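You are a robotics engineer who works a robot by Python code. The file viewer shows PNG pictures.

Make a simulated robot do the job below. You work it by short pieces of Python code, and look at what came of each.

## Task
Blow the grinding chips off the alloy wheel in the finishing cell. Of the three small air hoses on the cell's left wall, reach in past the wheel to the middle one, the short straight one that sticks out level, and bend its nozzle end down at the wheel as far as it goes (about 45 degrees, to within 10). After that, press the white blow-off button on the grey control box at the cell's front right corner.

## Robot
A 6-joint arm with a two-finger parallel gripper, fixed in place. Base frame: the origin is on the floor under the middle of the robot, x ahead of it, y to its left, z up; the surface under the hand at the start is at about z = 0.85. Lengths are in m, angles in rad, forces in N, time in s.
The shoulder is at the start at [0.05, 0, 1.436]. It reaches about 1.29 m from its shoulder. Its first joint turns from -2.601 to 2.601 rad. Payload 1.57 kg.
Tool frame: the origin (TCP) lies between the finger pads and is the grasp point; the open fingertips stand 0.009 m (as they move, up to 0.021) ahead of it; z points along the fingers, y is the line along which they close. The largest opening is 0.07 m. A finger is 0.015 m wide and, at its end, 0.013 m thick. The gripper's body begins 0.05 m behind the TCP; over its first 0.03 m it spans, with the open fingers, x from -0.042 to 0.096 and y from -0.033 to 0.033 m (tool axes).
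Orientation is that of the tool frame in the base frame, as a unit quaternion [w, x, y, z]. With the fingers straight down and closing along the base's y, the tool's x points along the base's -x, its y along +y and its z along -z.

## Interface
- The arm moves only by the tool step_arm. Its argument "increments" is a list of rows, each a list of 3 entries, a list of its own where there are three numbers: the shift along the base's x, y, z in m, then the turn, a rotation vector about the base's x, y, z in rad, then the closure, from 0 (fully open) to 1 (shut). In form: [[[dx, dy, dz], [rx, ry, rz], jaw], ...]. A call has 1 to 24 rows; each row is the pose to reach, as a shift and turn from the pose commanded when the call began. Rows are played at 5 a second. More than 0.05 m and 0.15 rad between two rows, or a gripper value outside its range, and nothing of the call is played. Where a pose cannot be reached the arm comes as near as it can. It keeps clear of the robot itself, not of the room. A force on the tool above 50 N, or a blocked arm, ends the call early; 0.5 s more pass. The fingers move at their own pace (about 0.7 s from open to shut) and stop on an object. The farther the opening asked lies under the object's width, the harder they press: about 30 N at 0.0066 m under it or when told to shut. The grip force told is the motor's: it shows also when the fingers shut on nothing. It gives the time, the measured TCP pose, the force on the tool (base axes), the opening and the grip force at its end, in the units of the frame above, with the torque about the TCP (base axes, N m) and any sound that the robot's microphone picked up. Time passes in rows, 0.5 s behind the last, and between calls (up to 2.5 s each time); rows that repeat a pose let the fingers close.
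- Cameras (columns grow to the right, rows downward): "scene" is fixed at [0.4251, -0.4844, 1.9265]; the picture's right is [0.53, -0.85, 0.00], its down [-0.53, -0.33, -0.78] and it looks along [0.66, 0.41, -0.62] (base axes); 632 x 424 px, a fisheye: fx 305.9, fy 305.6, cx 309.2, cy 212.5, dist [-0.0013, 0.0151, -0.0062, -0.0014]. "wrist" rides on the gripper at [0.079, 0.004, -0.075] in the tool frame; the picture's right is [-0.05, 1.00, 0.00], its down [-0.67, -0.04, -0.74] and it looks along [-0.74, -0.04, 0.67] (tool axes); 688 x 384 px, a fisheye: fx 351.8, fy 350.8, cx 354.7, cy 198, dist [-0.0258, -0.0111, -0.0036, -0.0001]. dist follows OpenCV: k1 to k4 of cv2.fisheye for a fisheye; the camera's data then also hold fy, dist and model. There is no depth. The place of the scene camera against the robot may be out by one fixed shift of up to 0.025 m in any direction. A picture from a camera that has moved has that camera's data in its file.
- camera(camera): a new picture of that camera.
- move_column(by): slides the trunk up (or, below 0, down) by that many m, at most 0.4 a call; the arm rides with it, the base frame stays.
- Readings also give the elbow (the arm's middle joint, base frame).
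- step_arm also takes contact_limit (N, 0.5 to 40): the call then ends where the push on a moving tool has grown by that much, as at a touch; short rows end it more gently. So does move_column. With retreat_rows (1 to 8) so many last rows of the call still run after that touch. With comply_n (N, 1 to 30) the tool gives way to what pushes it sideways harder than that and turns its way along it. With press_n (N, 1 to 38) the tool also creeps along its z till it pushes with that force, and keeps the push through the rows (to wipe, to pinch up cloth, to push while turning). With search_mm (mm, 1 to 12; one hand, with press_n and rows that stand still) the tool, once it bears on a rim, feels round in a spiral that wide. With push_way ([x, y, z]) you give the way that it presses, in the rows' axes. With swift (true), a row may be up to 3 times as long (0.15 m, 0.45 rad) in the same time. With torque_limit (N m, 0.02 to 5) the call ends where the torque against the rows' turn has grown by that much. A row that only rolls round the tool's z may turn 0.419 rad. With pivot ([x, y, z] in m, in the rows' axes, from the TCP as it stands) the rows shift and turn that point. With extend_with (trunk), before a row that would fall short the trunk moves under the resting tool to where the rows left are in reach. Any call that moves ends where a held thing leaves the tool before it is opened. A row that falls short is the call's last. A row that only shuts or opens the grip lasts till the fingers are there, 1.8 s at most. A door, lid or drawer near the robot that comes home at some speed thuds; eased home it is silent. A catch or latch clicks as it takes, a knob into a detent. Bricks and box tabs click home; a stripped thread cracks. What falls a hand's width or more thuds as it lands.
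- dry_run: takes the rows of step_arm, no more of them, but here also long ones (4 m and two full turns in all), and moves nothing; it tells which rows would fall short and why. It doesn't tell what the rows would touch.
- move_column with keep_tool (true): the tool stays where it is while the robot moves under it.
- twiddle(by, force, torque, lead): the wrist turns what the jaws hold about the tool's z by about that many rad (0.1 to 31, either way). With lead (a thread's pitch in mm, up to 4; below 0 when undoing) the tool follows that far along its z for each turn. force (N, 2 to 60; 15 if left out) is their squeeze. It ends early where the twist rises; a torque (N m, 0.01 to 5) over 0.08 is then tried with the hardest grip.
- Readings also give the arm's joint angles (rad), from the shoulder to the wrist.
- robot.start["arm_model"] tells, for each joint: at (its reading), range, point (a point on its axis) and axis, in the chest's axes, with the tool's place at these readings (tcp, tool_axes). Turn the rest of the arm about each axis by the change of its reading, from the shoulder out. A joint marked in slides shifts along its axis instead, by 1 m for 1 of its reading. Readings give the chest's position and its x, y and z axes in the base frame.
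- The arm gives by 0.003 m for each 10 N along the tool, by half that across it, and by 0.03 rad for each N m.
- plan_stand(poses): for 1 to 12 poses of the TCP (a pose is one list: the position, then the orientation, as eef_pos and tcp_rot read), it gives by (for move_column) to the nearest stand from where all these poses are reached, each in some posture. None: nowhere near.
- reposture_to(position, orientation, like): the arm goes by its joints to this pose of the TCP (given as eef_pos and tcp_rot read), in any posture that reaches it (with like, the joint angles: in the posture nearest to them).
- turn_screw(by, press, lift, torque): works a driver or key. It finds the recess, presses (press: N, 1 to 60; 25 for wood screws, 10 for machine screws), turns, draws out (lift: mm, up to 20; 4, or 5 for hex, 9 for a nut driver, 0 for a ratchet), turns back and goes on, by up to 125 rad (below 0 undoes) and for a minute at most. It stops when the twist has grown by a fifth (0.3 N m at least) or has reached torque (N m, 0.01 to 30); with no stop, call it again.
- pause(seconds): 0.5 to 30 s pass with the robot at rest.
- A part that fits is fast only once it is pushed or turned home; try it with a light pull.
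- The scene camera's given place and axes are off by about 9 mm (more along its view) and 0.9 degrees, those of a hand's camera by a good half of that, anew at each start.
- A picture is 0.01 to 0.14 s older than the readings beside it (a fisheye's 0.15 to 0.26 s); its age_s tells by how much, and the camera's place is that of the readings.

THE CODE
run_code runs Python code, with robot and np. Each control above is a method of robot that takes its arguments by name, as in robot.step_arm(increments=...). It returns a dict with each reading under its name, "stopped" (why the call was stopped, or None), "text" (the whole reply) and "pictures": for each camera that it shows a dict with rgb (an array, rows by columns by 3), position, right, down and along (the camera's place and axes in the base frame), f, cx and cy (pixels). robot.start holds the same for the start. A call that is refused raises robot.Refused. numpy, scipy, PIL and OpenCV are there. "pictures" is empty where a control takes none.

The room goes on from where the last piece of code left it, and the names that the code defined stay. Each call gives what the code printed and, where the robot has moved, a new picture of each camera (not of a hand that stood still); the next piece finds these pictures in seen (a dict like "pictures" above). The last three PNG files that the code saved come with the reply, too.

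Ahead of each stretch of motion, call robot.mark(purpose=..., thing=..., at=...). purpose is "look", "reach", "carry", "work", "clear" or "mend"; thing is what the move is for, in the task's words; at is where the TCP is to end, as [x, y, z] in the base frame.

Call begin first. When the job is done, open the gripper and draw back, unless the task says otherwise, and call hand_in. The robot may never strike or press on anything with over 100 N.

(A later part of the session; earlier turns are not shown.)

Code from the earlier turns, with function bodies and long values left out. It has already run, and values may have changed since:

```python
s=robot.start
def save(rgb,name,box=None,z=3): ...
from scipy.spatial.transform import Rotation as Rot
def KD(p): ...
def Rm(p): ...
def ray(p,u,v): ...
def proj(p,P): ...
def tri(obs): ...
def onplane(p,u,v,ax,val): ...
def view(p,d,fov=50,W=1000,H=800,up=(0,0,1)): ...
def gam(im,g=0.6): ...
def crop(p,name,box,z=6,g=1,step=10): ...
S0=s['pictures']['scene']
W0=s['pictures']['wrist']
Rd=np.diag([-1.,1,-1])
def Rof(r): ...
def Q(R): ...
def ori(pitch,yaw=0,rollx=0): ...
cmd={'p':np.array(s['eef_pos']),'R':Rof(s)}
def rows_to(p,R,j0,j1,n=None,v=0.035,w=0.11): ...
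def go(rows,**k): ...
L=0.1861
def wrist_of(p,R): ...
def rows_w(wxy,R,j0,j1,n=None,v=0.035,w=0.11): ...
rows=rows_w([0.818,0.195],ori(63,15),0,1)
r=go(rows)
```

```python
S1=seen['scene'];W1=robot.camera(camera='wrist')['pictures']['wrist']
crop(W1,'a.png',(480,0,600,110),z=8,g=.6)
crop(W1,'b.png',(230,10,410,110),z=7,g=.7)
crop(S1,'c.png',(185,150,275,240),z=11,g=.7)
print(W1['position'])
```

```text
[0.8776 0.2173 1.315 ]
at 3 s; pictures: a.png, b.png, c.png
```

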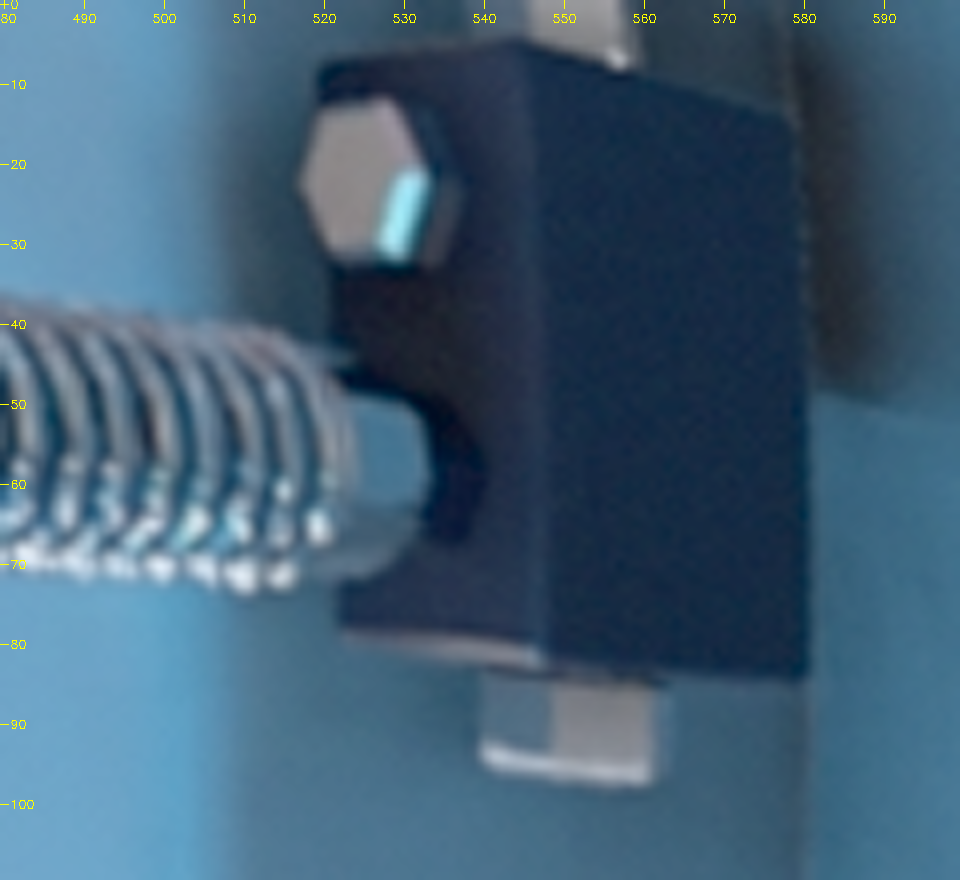

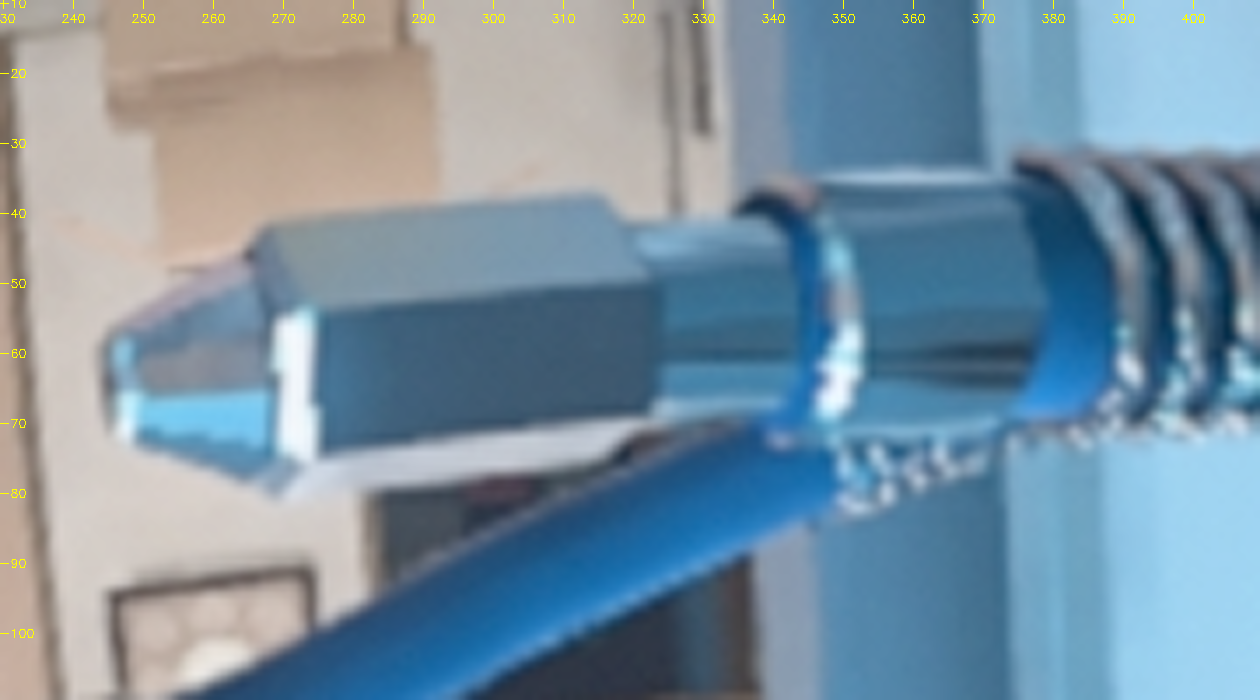

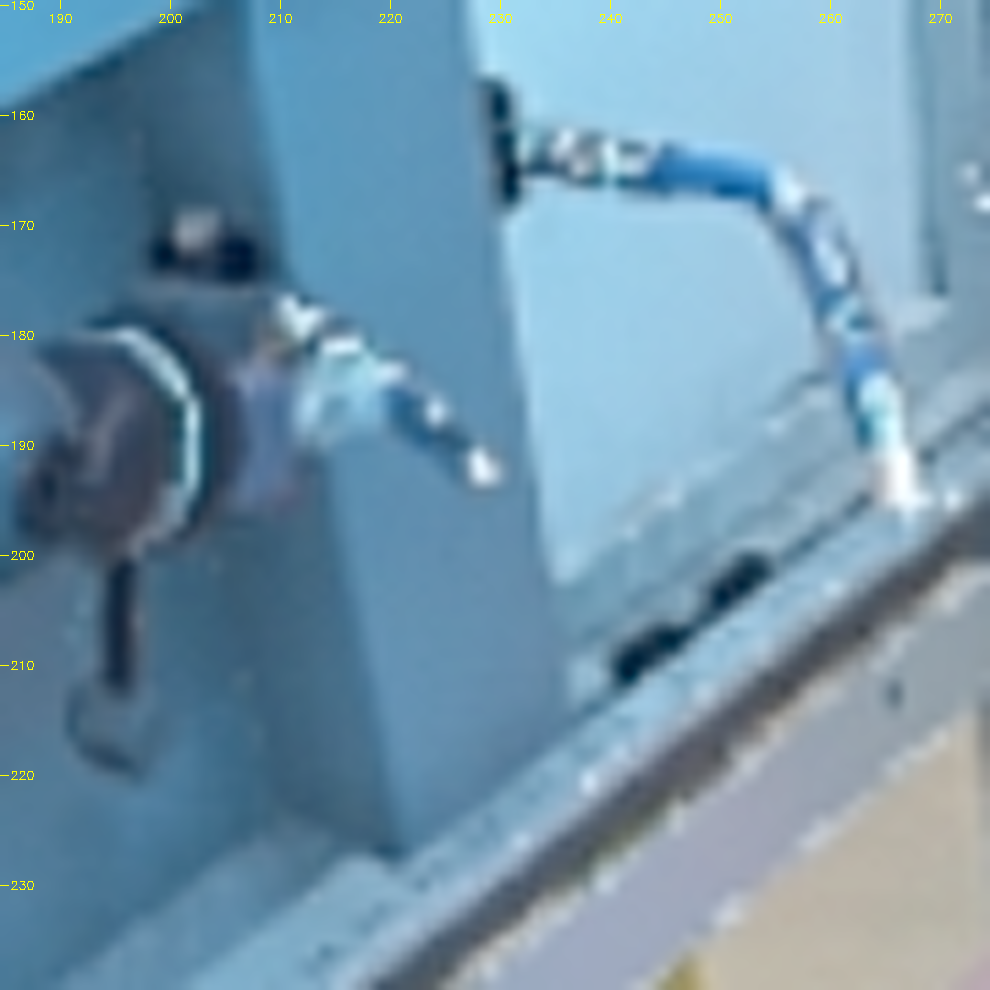

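```python
print('bolt',tri([(W0,635,335),(W1,524.5,21.5)]))
print('block corner low front',tri([(W0,645.5,312),(W1,545,4.5)]))
print('block corner low back',tri([(W0,670,303),(W1,578.5,15)]))
print('block corner up back',tri([(W0,683,357),(W1,580.5,84)]))
print('block corner up front',tri([(W0,660,371),(W1,547.5,82)]))
print('block corner up far',tri([(W0,640.5,379.5),(W1,522,78.5)]))
print('root',tri([(W0,647,363),(W1,533,59)]))
print('top nut',tri([(S1,202.5,170),(W1,551,95)]))
print('tip',tri([(S1,229,193),(W1,245,65)]))
print('far tip',tri([(S1,267,196),(W1,88,66)]))
print('fingertip',proj(S1,np.array(r['eef_pos'])+0.021*Rof(r).as_matrix()[:,2]),proj(W1,np.array(r['eef_pos'])+0.021*Rof(r).as_matrix()[:,2]+0.0075*Rof(r).as_matrix()[:,0]), 'cam',proj(S1,W1['position']))
for xx in (1.02,1.03,1.04):
    print(xx,[onplane(W1,*uv,0,xx) for uv in [(245,65),(270,61),(320,56),(345,54),(382,52),(518,57),(530,59)]])
```

```text
bolt (array([0.9646, 0.2926, 1.2989]), [array([-0.1, -0.2]), array([0.1, 0.5])])
block corner low front (array([0.9282, 0.267 , 1.3004]), [array([0.3, 1.9]), array([ 0.1, -3.3])])
block corner low back (array([ 0.545 , -0.1777,  1.4053]), [array([-1670., -1303.]), array([-1578.5, -1015. ])])
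block corner up back (array([1.037 , 0.4098, 1.3196]), [array([-1.8,  1. ]), array([2.5, 0.6])])
block corner up front (array([1.0044, 0.3437, 1.3201]), [array([-2.1, -0.1]), array([2.7, 2. ])])
block corner up far (array([1.0087, 0.3292, 1.3193]), [array([-1.2, -0.4]), array([1.4, 1.5])])
root (array([0.9972, 0.3265, 1.3107]), [array([-1.9, -1.6]), array([2.1, 3.7])])
top nut (array([1.0667, 0.413 , 1.3322]), [array([1.1, 0.1]), array([5.3, 2.2])])
tip (array([1.0132, 0.2122, 1.3159]), [array([1.1, 1.8]), array([13.3, 13.6])])
far tip (array([1.0881, 0.1024, 1.2946]), [array([0.5, 2.5]), array([8. , 9.6])])
fingertip [[219.6239 189.0962]] [[348.3972 124.125 ]] cam [[201.5887 214.9083]]
1.02 [array([1.02  , 0.207 , 1.3098]), array([1.02  , 0.2171, 1.3094]), array([1.02  , 0.2371, 1.3091]), array([1.02  , 0.2473, 1.3089]), array([1.02  , 0.263 , 1.3085]), array([1.02  , 0.3352, 1.3079]), array([1.02  , 0.3436, 1.3083])]
1.03 [array([1.03  , 0.2063, 1.3094]), array([1.03  , 0.2171, 1.309 ]), array([1.03  , 0.2385, 1.3087]), array([1.03  , 0.2494, 1.3084]), array([1.03  , 0.2663, 1.308 ]), array([1.03  , 0.3435, 1.3074]), array([1.03  , 0.3525, 1.3078])]
1.04 [array([1.04  , 0.2056, 1.3091]), array([1.04  , 0.217 , 1.3086]), array([1.04  , 0.2399, 1.3083]), array([1.04  , 0.2516, 1.308 ]), array([1.04  , 0.2695, 1.3076]), array([1.04  , 0.3518, 1.3069]), array([1.04  , 0.3614, 1.3073])]
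at 3 s; pictures: none, as the robot has not moved
```

```python
crop(S0,'a.png',(200,215,380,345),z=7,g=1)
crop(W0,'b.png',(0,0,260,240),z=4,g=1,step=20)
crop(W0,'c.png',(340,0,600,310),z=4,g=.8,step=20)
```

```text
at 3 s; pictures: a.png, b.png, c.png
```

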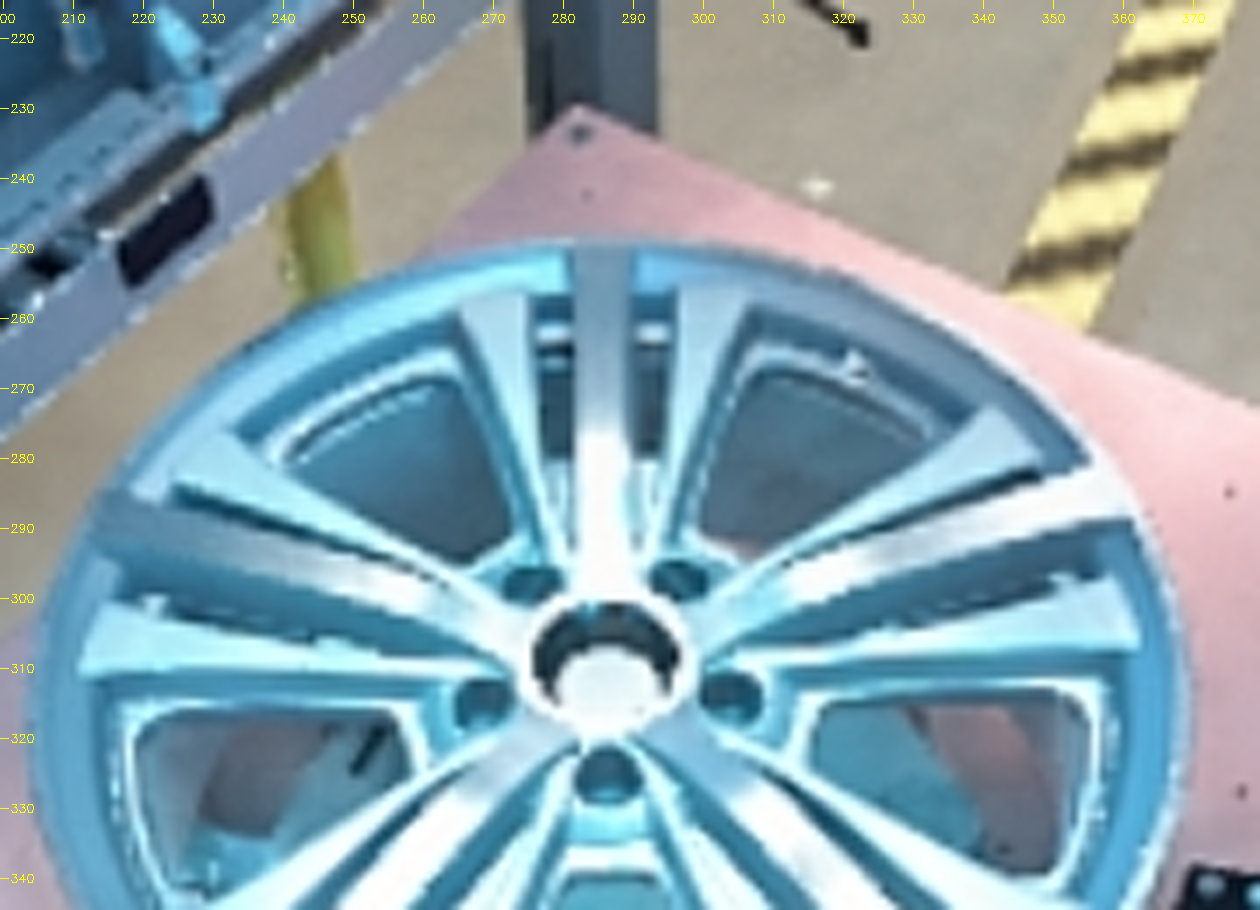

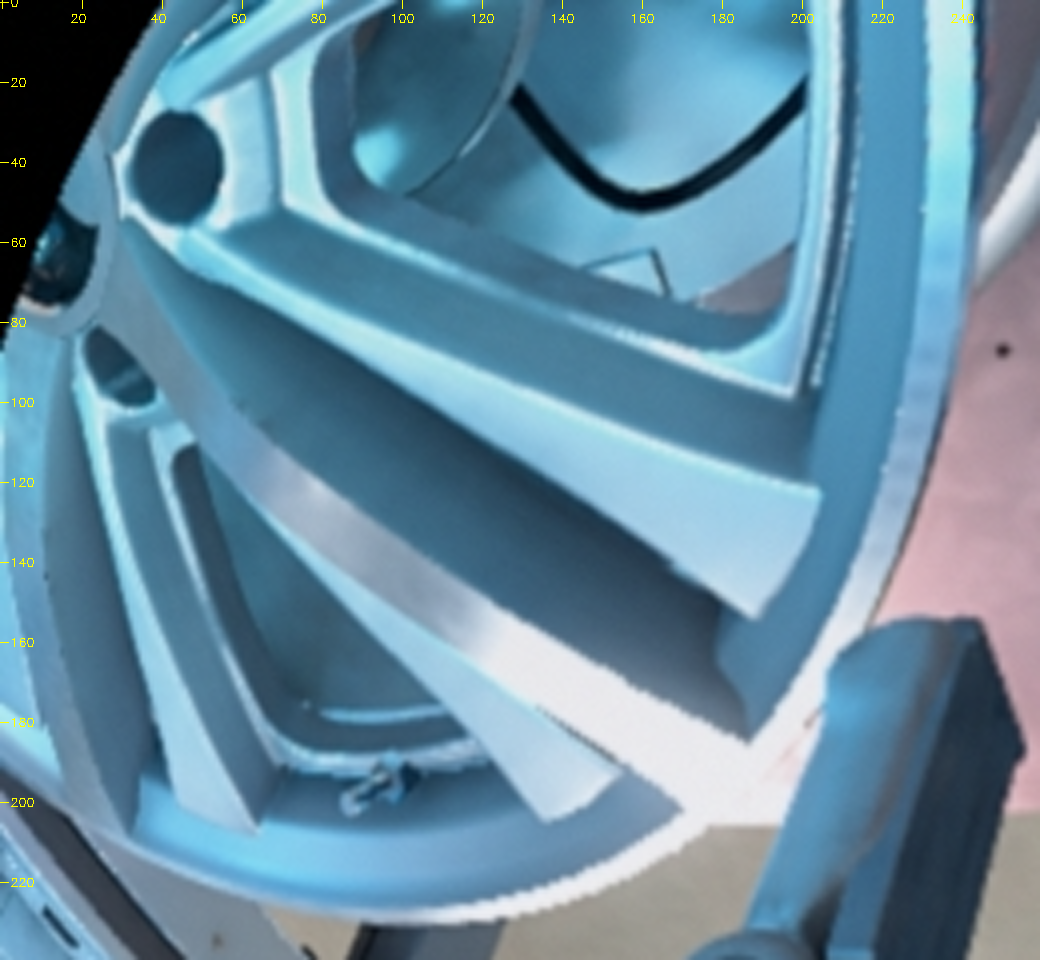

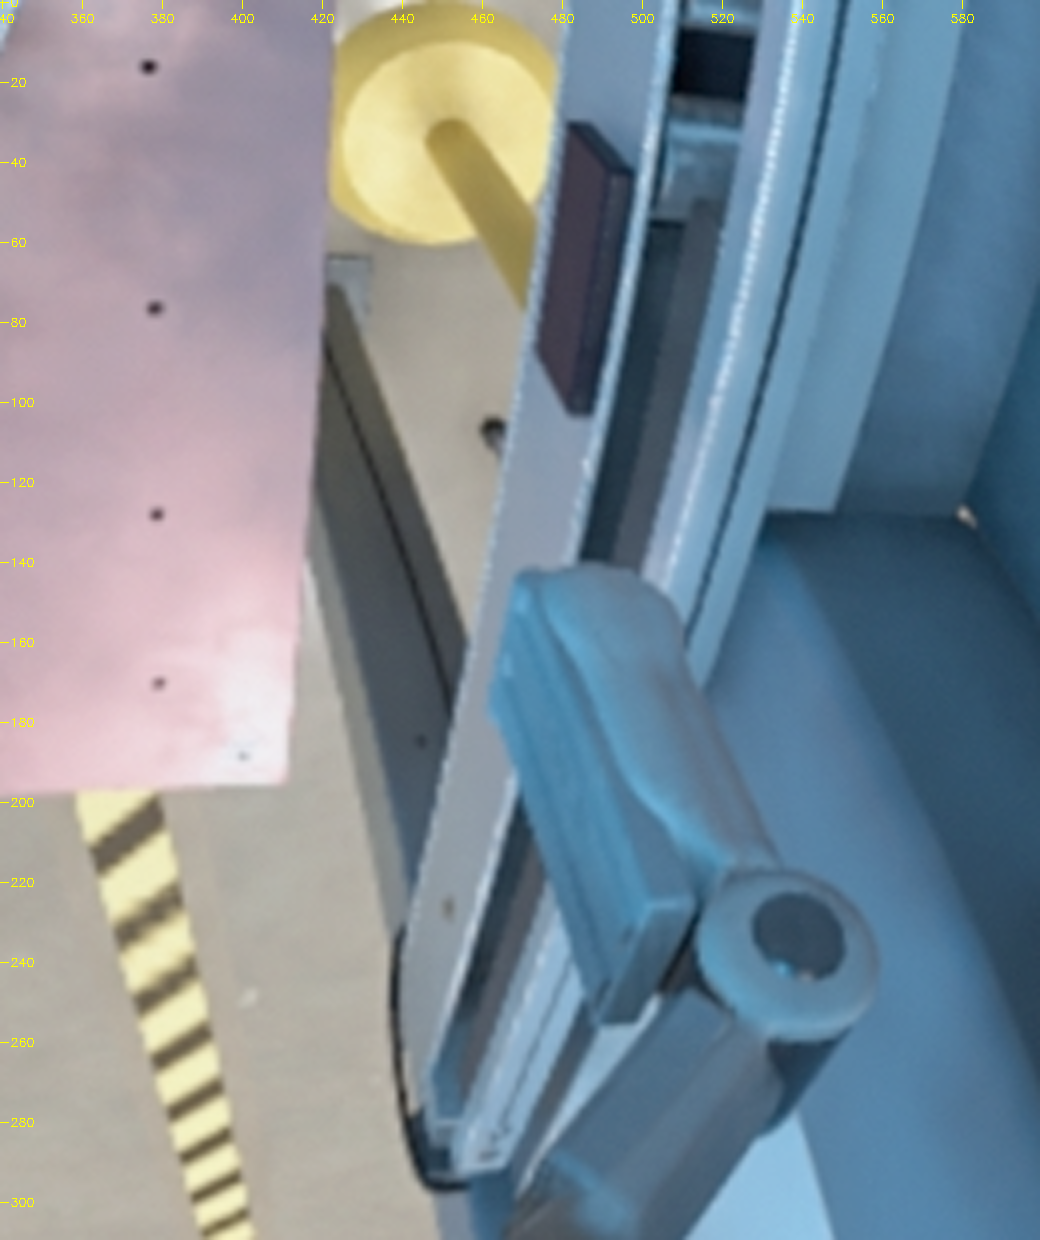

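```python
from scipy.optimize import least_squares
PIC={'S':S0,'W0':W0,'W1':W1}
r1_=r
OBS={'tc':[('S',282.2,229.5),('W0',411,195.5)],'tb':[('S',282.2,233.5),('W0',400,188.5)],'th':[('S',283.3,242.3),('W0',379,170.3)],
'rh':[('S',265.8,212.5),('W0',451.5,226.5)],'lug1':[('S',275.5,297.8),('W0',44,41.5)],'lug2':[('S',296.5,297.3),('W0',29.5,91)],
'sp1':[('S',265,257.5),('W0',204.5,122)],'sp2':[('S',274.7,256.3),('W0',188.5,154)],'sp3':[('S',296.3,255.5),('W0',155,191.5)],'sp4':[('S',306.3,256.5),('W0',136,205)],'sp5':[('S',341,272.5),('W0',64,207.5)],
'pad':[('S',223.2,247.5),('W0',485.5,67)],
'tip':[('S',229.3,193.2),('W1',245,65)],'ftip':[('S',267.3,196.3),('W1',88,66)],'nut':[('S',202.5,169.7),('W1',551,95)],
'bolt':[('W0',635,335),('W1',524.5,21.5)],'b1':[('W0',683,357),('W1',580.5,84)],'b2':[('W0',660,371),('W1',547.5,82)],'b3':[('W0',640.5,379.5),('W1',522,78.5),('S',208,172)],
'pc':[('S',229,136.5),('W1',419,198)]}
def adj(p,x):
    q=dict(p);R=Rm(p);q['position']=p['position']+R@x[:3];R2=R@Rot.from_rotvec(x[3:6]).as_matrix()
    q['right'],q['down'],q['along']=R2.T;return q
def BA(verbose=True):
    names=list(OBS);X0=np.array([tri([(PIC[c],u,v) for c,u,v in OBS[n]])[0] for n in names])
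    def res(x):
        C={k:adj(p,x[:6] if k=='S' else x[6:12]) for k,p in PIC.items()}
        o=[x[:3]/0.014,x[3:6]/0.011,x[6:9]/0.0035,x[9:12]/0.006]
        for i,n in enumerate(names):
            for c,u,v in OBS[n]: o.append((proj(C[c],x[12+3*i:15+3*i])[0]-[u,v])/(0.6 if c=='S' else 1.2))
        R1=Rof(r1_).as_matrix();t=np.array(r1_['eef_pos'])
        o.append((proj(C['W1'],t+0.021*R1[:,2]+0.0075*R1[:,0])[0]-[357,125])/[1.5,4])
        o.append((proj(C['S'],t+0.021*R1[:,2])[0]-[218,186])/2)
        o.append((proj(C['S'],np.array(s['eef_pos'])+[0,0,-0.009])[0]-[220,228])/1)
        return np.concatenate(o)
    f=least_squares(res,np.r_[np.zeros(12),X0.ravel()],loss='soft_l1',x_scale=0.01)
    cov=np.linalg.inv(f.jac.T@f.jac);sd=np.sqrt(np.diag(cov))
    if verbose:
        print(f.cost,f.x[:12])
        for i,n in enumerate(names): print(n,f.x[12+3*i:15+3*i],sd[12+3*i:15+3*i])
        print(np.round(f.fun,1))
    return f.x[:6],f.x[6:12]
xs,xw=BA()
```

```text
9.092638404315867 [ 0.0047  0.0049  0.0052 -0.0023  0.0037 -0.0159 -0.0034  0.0002  0.0007
  0.0019  0.0021  0.0147]
tc [1.3742 0.2599 0.8434] [0.0149 0.0057 0.0143]
tb [1.3408 0.2349 0.8533] [0.0136 0.005  0.0135]
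th [1.294  0.1945 0.8484] [0.012  0.0041 0.0129]
rh [1.3171 0.3128 0.9716] [0.0131 0.0061 0.0108]
lug1 [ 0.8644 -0.0969  1.1012] [0.0026 0.0048 0.0046]
lug2 [ 0.9041 -0.1526  1.1016] [0.003  0.0055 0.0047]
sp1 [0.9855 0.0418 1.1009] [0.0035 0.0029 0.005 ]
sp2 [1.0136 0.0161 1.1044] [0.0038 0.0032 0.0048]
sp3 [ 1.0597 -0.0473  1.1025] [0.0045 0.004  0.0047]
sp4 [ 1.0741 -0.0818  1.1063] [0.0047 0.0045 0.0048]
sp5 [ 1.0745 -0.2244  1.1037] [0.005  0.0064 0.0051]
pad [1.0117 0.3111 0.981 ] [0.0073 0.0065 0.014 ]
tip [1.0141 0.2054 1.3096] [0.0037 0.0009 0.0014]
ftip [1.0909 0.0951 1.2847] [0.0041 0.0025 0.002 ]
nut [1.052  0.39   1.3311] [0.0052 0.0054 0.0015]
bolt [1.025  0.3429 1.2887] [0.0446 0.04   0.0082]
b1 [1.053  0.424  1.3219] [0.0364 0.0443 0.0017]
b2 [1.0414 0.376  1.322 ] [0.0285 0.029  0.0015]
b3 [1.0617 0.3712 1.3211] [0.0056 0.005  0.0015]
pc [1.1672 0.3398 1.4388] [0.0058 0.0031 0.0029]
[ 0.3  0.3  0.4 -0.2  0.3 -1.4 -1.   0.   0.2  0.3  0.4  2.4  0.  -0.1
 -0.  -0.1  0.  -0.2 -0.  -0.1 -0.   0.1  0.   0.1  0.   0.3  0.1  0.2
 -0.1  0.1  0.   0.1 -0.   0.1  0.   0.1 -0.4  1.   0.   0.4  0.3 -1.1
 -0.1 -0.4  0.1 -0.2 -0.  -0.1  0.2 -0.8 -0.1 -0.4 -0.   0.   0.   0.
  0.  -0.   0.  -0.   0.1  0.2  0.   0.   0.2  3.2  0.3  0.3  0.3  0.
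  0.1  0.  -0.  -0.   0.   0.   0.1 -0.1 -0.2  0.  -0.4  0.   0.3  0.
  0.   0.7  0.2 -0.4 -0.1  0.1 -0.8 -0.3 -0.3 -0.2 -0.1 -0.3 -0.4 -0.3
  0.4 -1.3]
at 3 s; pictures: none, as the robot has not moved
```

```python
R=ori(63,11);w=wrist_of([1.020,0.227,0],R)
rows=rows_w(w[:2],R,1,1,n=5)
robot.mark(purpose='reach',thing='nozzle end of the middle air hose',at=(cmd['p']+rows[-1][0]).tolist())
r=go(rows)
W2=robot.camera(camera='wrist')['pictures']['wrist']
crop(W2,'a.png',(200,0,688,160),z=3,g=.7,step=20)
```

```text
clock: 4.6
eef_pos: [1.0181, 0.2266, 1.3521]
tcp_rot: [0.52, -0.081, 0.849, 0.05]
contact_force: [0.3, 0.9, 0.2]
wrist_torque: [0.02, -0.03, 0.0]
width: 0.0
gripper_force: 23.5
joint angles: [-0.237, 0.0, 0.15, 0.201, -0.091, -0.471, 0.103]
elbow: [0.7593, 0.1721, 1.4392]
joints allow a turn about the tool's z of: [2.793, -3.142]
trunk travel left (down, up): [-0.931, 0.039]
chest position: [0.0, 0.0001, 1.4351]
chest axes: [[1.0, 0.0, 0.0001], [0.0, 1.0, 0.0], [-0.0001, 0.0, 1.0]]
at 5 s; pictures: scene, wrist, a.png
```

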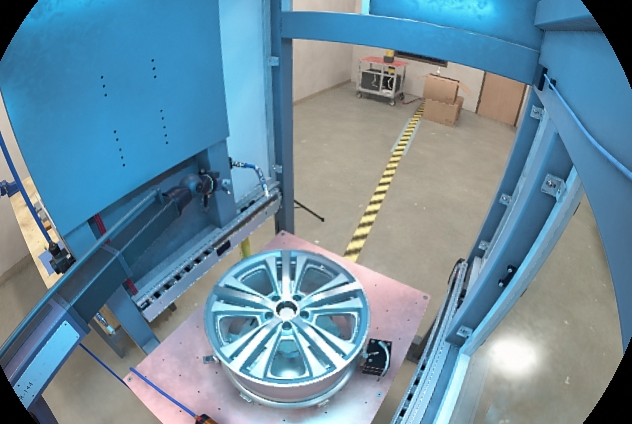

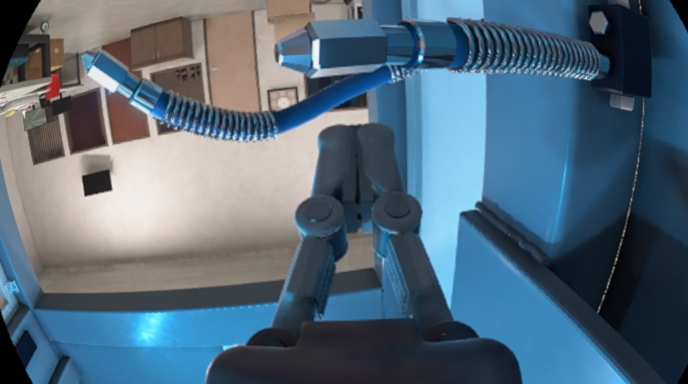

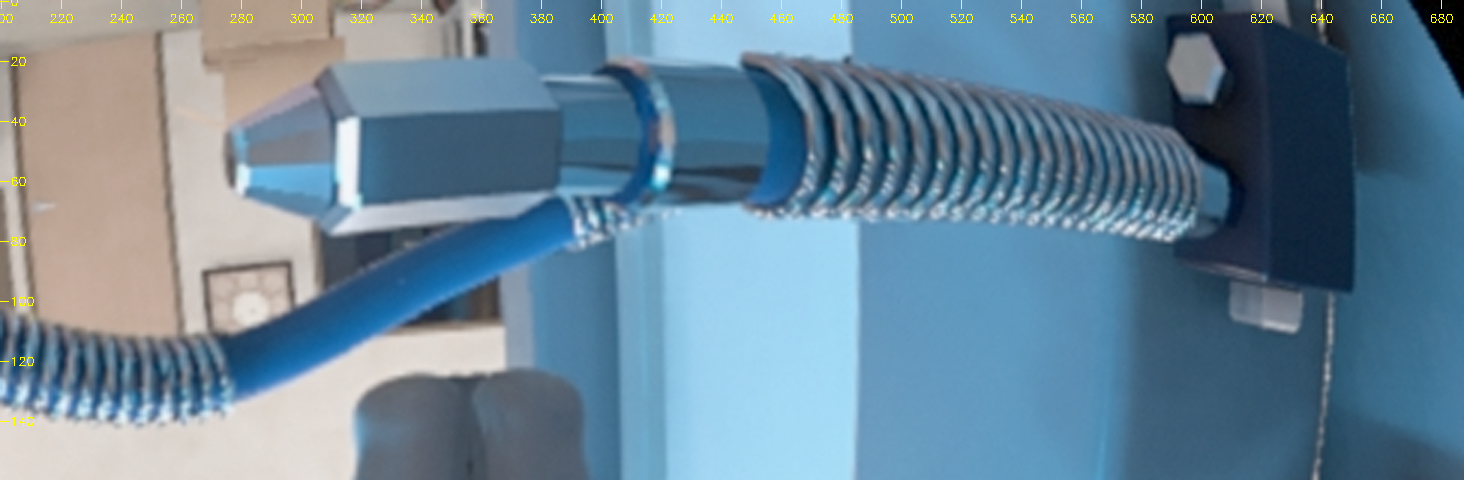

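```python
PIC['W2']=W2
OBS['tip'].append(('W2',276,54));OBS['ftip'].append(('W2',83,57));OBS['nut'].append(('W2',621.5,107));OBS['bolt'].append(('W2',597.5,22))
OBS['b1'].append(('W2',650,97));OBS['b2'].append(('W2',622,92.5));OBS['b3'].append(('W2',591,86))
OBS['pc'].append(('W2',461,213))
OBS['h1']=[('W1',275,53.7),('W2',319.3,38.7)];OBS['h2']=[('W1',323,49),('W2',385,36)];OBS['h3']=[('W1',275,74.3),('W2',319.3,68)];OBS['h4']=[('W1',323,68.5),('W2',385,62)]
xs,xw=BA()
A1,A2=adj(W1,xw),adj(W2,xw)
print('root',tri([(A1,530,60),(A2,603,65)]),'spring end',tri([(A1,376,51),(A2,448,44)]))
print(W2['position'],r['eef_pos'])
```

```text
13.162252536979883 [ 0.0027  0.0035  0.0086 -0.0044  0.0044 -0.0156 -0.0027  0.0006 -0.0002
  0.004  -0.0035  0.014 ]
tc [1.3679 0.2558 0.8475] [0.0153 0.0055 0.0147]
tb [1.335  0.2312 0.8572] [0.014  0.0048 0.014 ]
th [1.2888 0.1913 0.8523] [0.0123 0.0039 0.0134]
rh [1.3121 0.309  0.9742] [0.0133 0.006  0.0111]
lug1 [ 0.8626 -0.097   1.1035] [0.0024 0.005  0.0048]
lug2 [ 0.902  -0.1525  1.1041] [0.0028 0.0057 0.0049]
sp1 [0.9839 0.0412 1.1024] [0.0035 0.0029 0.0052]
sp2 [1.0117 0.0156 1.1061] [0.0039 0.0033 0.005 ]
sp3 [ 1.0573 -0.0477  1.1044] [0.0045 0.0041 0.0049]
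sp4 [ 1.0715 -0.0821  1.1084] [0.0048 0.0046 0.0049]
sp5 [ 1.0713 -0.2241  1.1065] [0.0051 0.0066 0.0052]
pad [1.0103 0.3092 0.9824] [0.0074 0.0065 0.0144]
tip [1.0133 0.2047 1.3094] [0.0033 0.0007 0.0013]
ftip [1.0877 0.094  1.2836] [0.0039 0.0024 0.0018]
nut [1.0493 0.3874 1.3308] [0.0037 0.0044 0.0012]
bolt [1.0471 0.3624 1.2844] [0.0051 0.0051 0.0015]
b1 [1.0361 0.4032 1.3214] [0.0046 0.0061 0.0011]
b2 [1.0368 0.3711 1.3216] [0.0044 0.0049 0.0011]
b3 [1.0604 0.3696 1.3208] [0.0038 0.0037 0.0011]
pc [1.1657 0.3371 1.4378] [0.0048 0.0029 0.0025]
h1 [1.0162 0.2167 1.3061] [0.01   0.0009 0.0015]
h2 [1.0166 0.2355 1.3061] [0.0061 0.0015 0.0013]
h3 [1.0172 0.2161 1.3144] [0.0112 0.0009 0.0012]
h4 [1.0159 0.2349 1.3139] [0.0063 0.0015 0.0012]
[ 0.2  0.2  0.6 -0.4  0.4 -1.4 -0.8  0.2 -0.   0.7 -0.6  2.3  0.  -0.
 -0.  -0.   0.  -0.1 -0.  -0.1 -0.   0.2  0.   0.1  0.   0.4  0.1  0.2
 -0.2  0.2  0.   0.2 -0.1  0.1  0.   0.1 -0.4  0.9  0.   0.4  0.4 -1.2
 -0.1 -0.4  0.1 -0.3 -0.  -0.2  0.2 -0.9 -0.1 -0.4  0.  -0.  -0.  -0.
  0.1 -0.1  0.  -0.1  0.2  0.1 -0.8  0.1  0.6 -0.1 -0.   4.1 -0.9 -0.3
  1.5  0.5  0.   0.3  0.5  0.1 -0.5 -0.  -0.2  0.2  0.2 -0.   0.  -0.1
  0.1 -0.2 -0.2  0.4  0.  -0.2 -0.2 -0.2  0.1 -0.1 -0.1  0.2  0.1  0.8
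  0.  -0.4 -0.1 -0.   0.2 -0.1 -0.3 -0.2 -1.  -0.   0.6 -0.1 -0.2 -0.4
  0.2  0.3 -0.1 -0.2  0.   0.1  0.   0.  -0.  -0.  -0.  -0.3  0.   0.2
 -0.2 -0.3 -0.4 -0.4  0.5 -1.4]
root (array([1.0466, 0.3649, 1.3084]), [array([-0. , -0.6]), array([0. , 0.7])]) spring end (array([1.0273, 0.2603, 1.3076]), [array([ 0., -0.]), array([0., 0.])])
[0.9164 0.2117 1.3153] [1.0181, 0.2266, 1.3521]
at 5 s; pictures: none, as the robot has not moved
```

```python
S2=robot.camera(camera='scene')['pictures']['scene']
crop(S1,'a.png',(50,240,150,350),z=10,g=.7)
crop(S2,'b.png',(0,230,170,424),z=6,g=.7)
AS=adj(S0,xs)
for yy in (0.08,0.1,0.15,0.2,0.25): print('front hose tip',onplane(AS,114,334,1,yy),onplane(AS,99,316,1,yy+0.05))
print(onplane(AS,73,267,1,0.36))
```

```text
front hose tip [0.4208 0.08   1.2826] [0.4204 0.13   1.3163]
front hose tip [0.4204 0.1    1.26  ] [0.4201 0.15   1.2967]
front hose tip [0.4196 0.15   1.2037] [0.4193 0.2    1.2477]
front hose tip [0.4187 0.2    1.1473] [0.4185 0.25   1.1987]
front hose tip [0.4179 0.25   1.091 ] [0.4177 0.3    1.1497]
[0.4454 0.36   1.3237]
at 5 s; pictures: a.png, b.png
```

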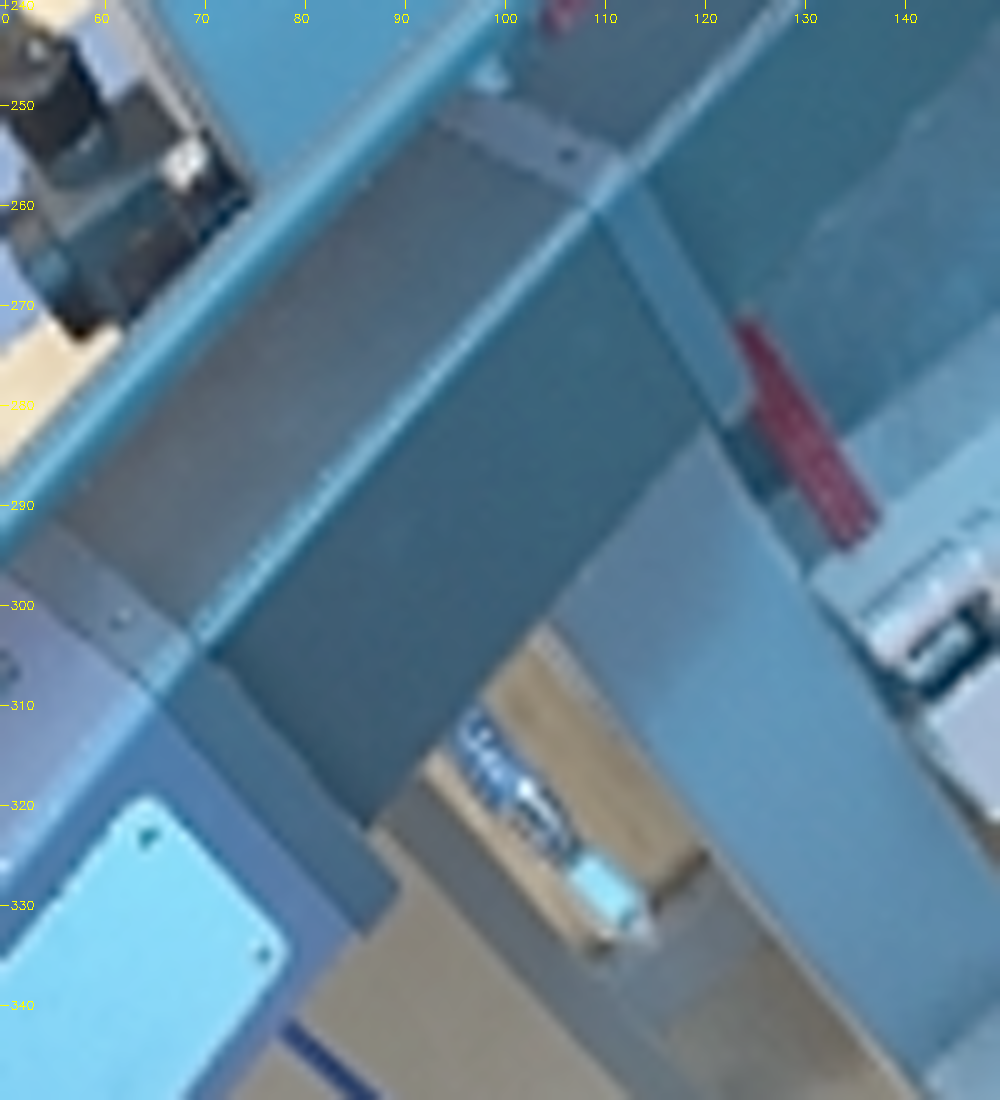

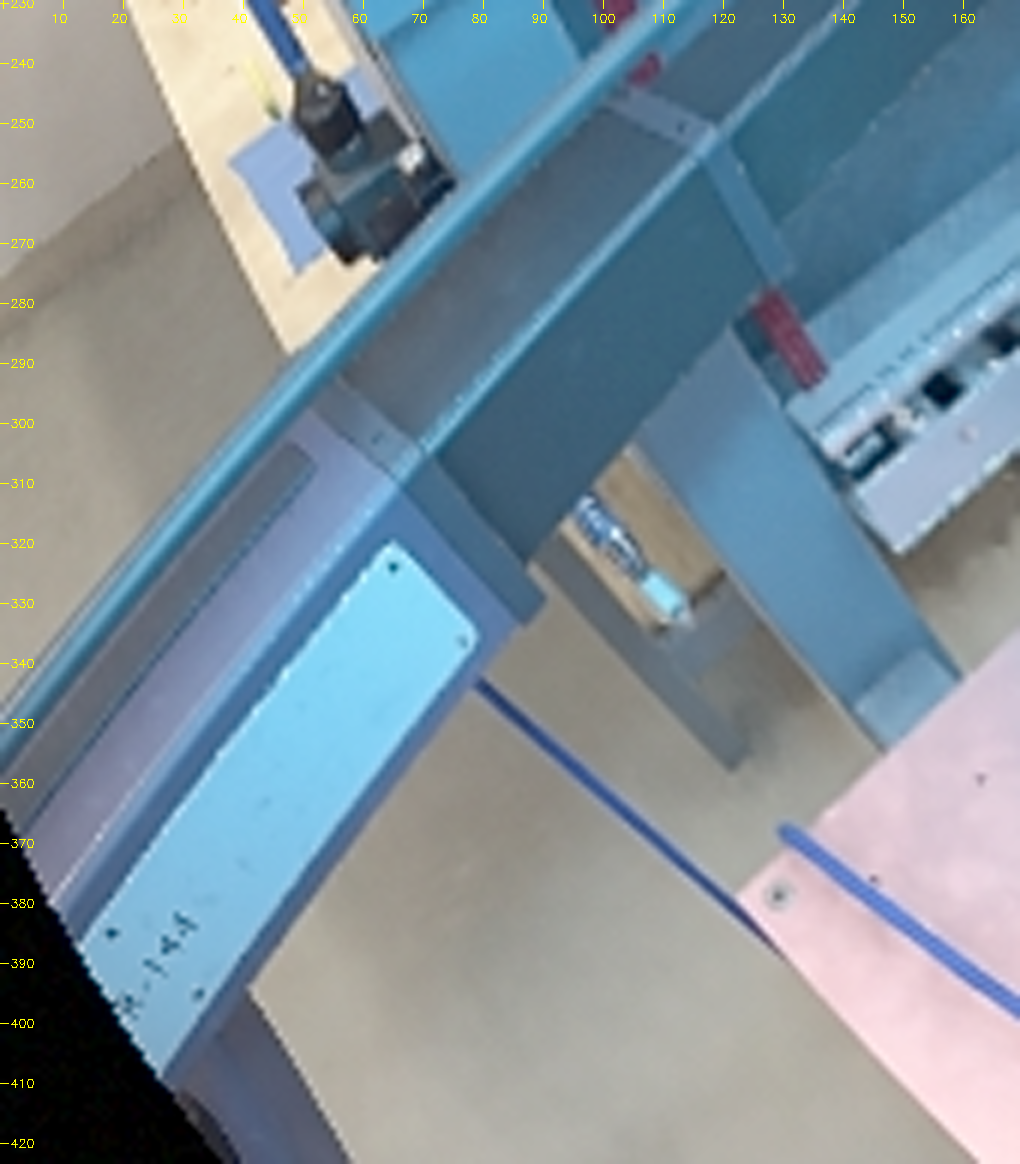

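```python
a=0.237;nrm=np.array([np.sin(a),-np.cos(a),0]);o=np.array([0.05,0,1.435])
for w_ in (0.035,0.045,0.055):
    out=[]
    for uv in [(67,309),(88,332),(116,255),(130,277),(41,394)]:
        d=ray(AS,*uv);t=(w_-(AS['position']-o)@nrm)/(d@nrm);out.append(AS['position']+t*d)
    print(w_,out)
print('far hose',tri([(AS,262,182),(A1,155,108),(A2,163,104)]),tri([(AS,256,166.5),(A1,250,123),(A2,276,124)]),tri([(AS,244,164.5),(A1,347,73),(A2,388,72)]))
```

```text
0.035 [array([0.376 , 0.0427, 1.4759]), array([0.3769, 0.043 , 1.3869]), array([0.5388, 0.0821, 1.4746]), array([0.5427, 0.083 , 1.3948]), array([ 0.1974, -0.0004,  1.3907])]
0.045 [array([0.3771, 0.0327, 1.4843]), array([0.3779, 0.0329, 1.397 ]), array([0.5368, 0.0713, 1.4831]), array([0.5405, 0.0722, 1.4048]), array([ 0.2018, -0.0096,  1.4008])]
0.055 [array([0.3781, 0.0227, 1.4928]), array([0.3789, 0.0229, 1.4071]), array([0.5347, 0.0605, 1.4915]), array([0.5384, 0.0614, 1.4147]), array([ 0.2062, -0.0188,  1.4108])]
far hose (array([1.1123, 0.133 , 1.3231]), [array([0.4, 0.9]), array([0.8, 0.3]), array([3.1, 3.7])]) (array([1.1545, 0.1947, 1.3492]), [array([0.3, 0.4]), array([ 0.4, -0. ]), array([1.7, 1.9])]) (array([1.1787, 0.2805, 1.3195]), [array([0.5, 0.5]), array([1.4, 1.5]), array([1.6, 0.9])])
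at 5 s; pictures: none, as the robot has not moved
```

```python
robot.mark(purpose='work',thing='nozzle end of the middle air hose',at=[1.019,0.227,1.301])
r=robot.move_column(by=-0.05,contact_limit=15)
print(r['text'])
W3=robot.camera(camera='wrist')['pictures']['wrist']
crop(W3,'a.png',(200,60,688,280),z=3,g=.7,step=20)
```

```text
clock: 8.4
eef_pos: [1.0182, 0.2252, 1.3043]
tcp_rot: [0.526, -0.08, 0.845, 0.052]
contact_force: [-0.5, -2.2, 1.6]
wrist_torque: [-0.01, 0.02, -0.02]
width: 0.0
gripper_force: 23.6
joint angles: [-0.236, 0.0, 0.148, 0.199, -0.091, -0.457, 0.105]
elbow: [0.7585, 0.1669, 1.3841]
trunk travel left (down, up): [-0.882, 0.088]
chest position: [-0.0003, 0.0004, 1.3867]
chest axes: [[1.0, 0.0, 0.0002], [0.0, 1.0, 0.0003], [-0.0002, -0.0003, 1.0]]
stopped: the force on the tool changed by as much as was asked; the commanded pose is now the measured one
at 8 s; pictures: scene, wrist, a.png
```

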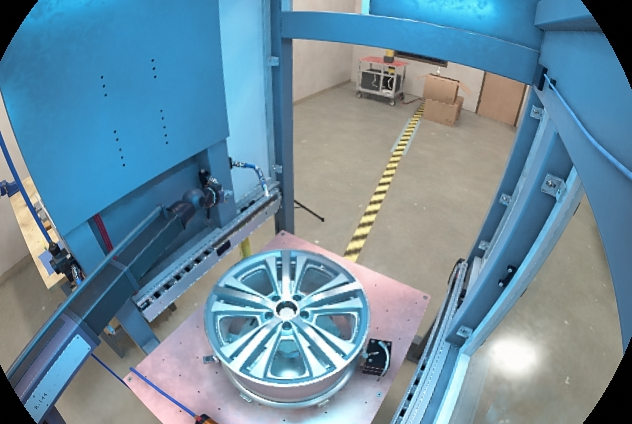

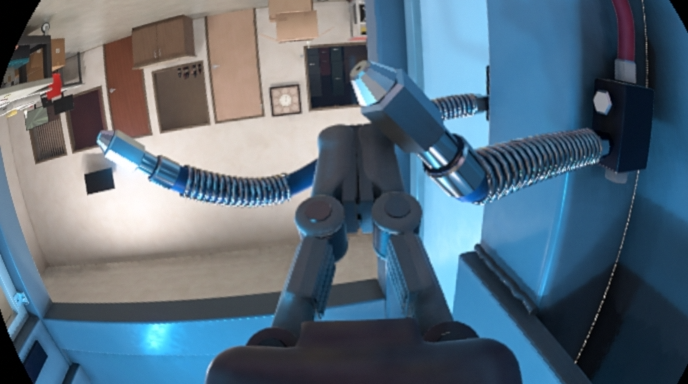

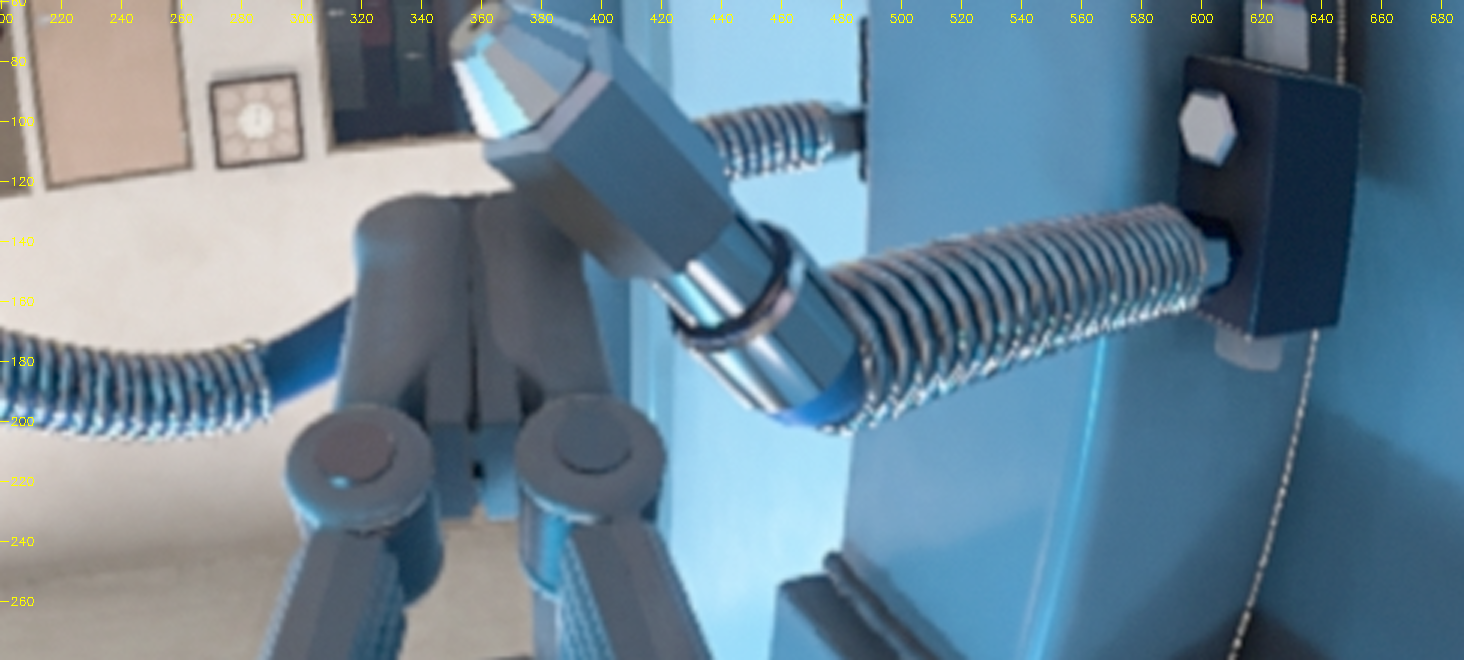

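```python
cmd['p']=np.array(r['eef_pos']);cmd['R']=Rof(r)
A3=adj(W3,xw)
crop(W3,'a.png',(330,40,510,220),z=6,g=.7)
print('bolt',tri([(A2,597.5,22),(A3,602,102)]))
piv=tri([(A1,376,51),(A2,448,44),(A3,465,177)]);print('piv',piv)
root=np.array([1.0466,0.3649,1.3084]);tip0=np.array([1.0133,0.2047,1.3094])
hd=tip0-root;hd[2]=0;hd/=np.linalg.norm(hd);hn=np.cross(hd,[0,0,1])
def onhose(p,u,v):
    d=ray(p,u,v);return p['position']+d*((root-p['position'])@hn)/(d@hn)
P=[onhose(A3,*uv) for uv in [(358,71),(383,91),(443,155),(465,177)]];print(P)
for q in P[2:]:
    d=P[0]-q;print(np.linalg.norm(d),np.degrees(np.arctan2(-d[2],d@hd)))
S3=robot.camera(camera='scene')['pictures']['scene']
crop(S3,'b.png',(30,230,170,380),z=7,g=.7)
```

```text
bolt (array([1.0549, 0.3704, 1.2827]), [array([-1.2, -0.1]), array([1.3, 0.2])])
piv (array([1.0254, 0.2603, 1.3075]), [array([ 1.3, -0.4]), array([ 2.4, -0.5]), array([-3.8,  0.9])])
[array([1.0173, 0.2237, 1.2685]), array([1.0188, 0.231 , 1.275 ]), array([1.0231, 0.2519, 1.2977]), array([1.0251, 0.2616, 1.3072])]
0.04100137433694293 45.428966828414666
0.05476886403766884 44.999817967620636
at 8 s; pictures: a.png, b.png
```

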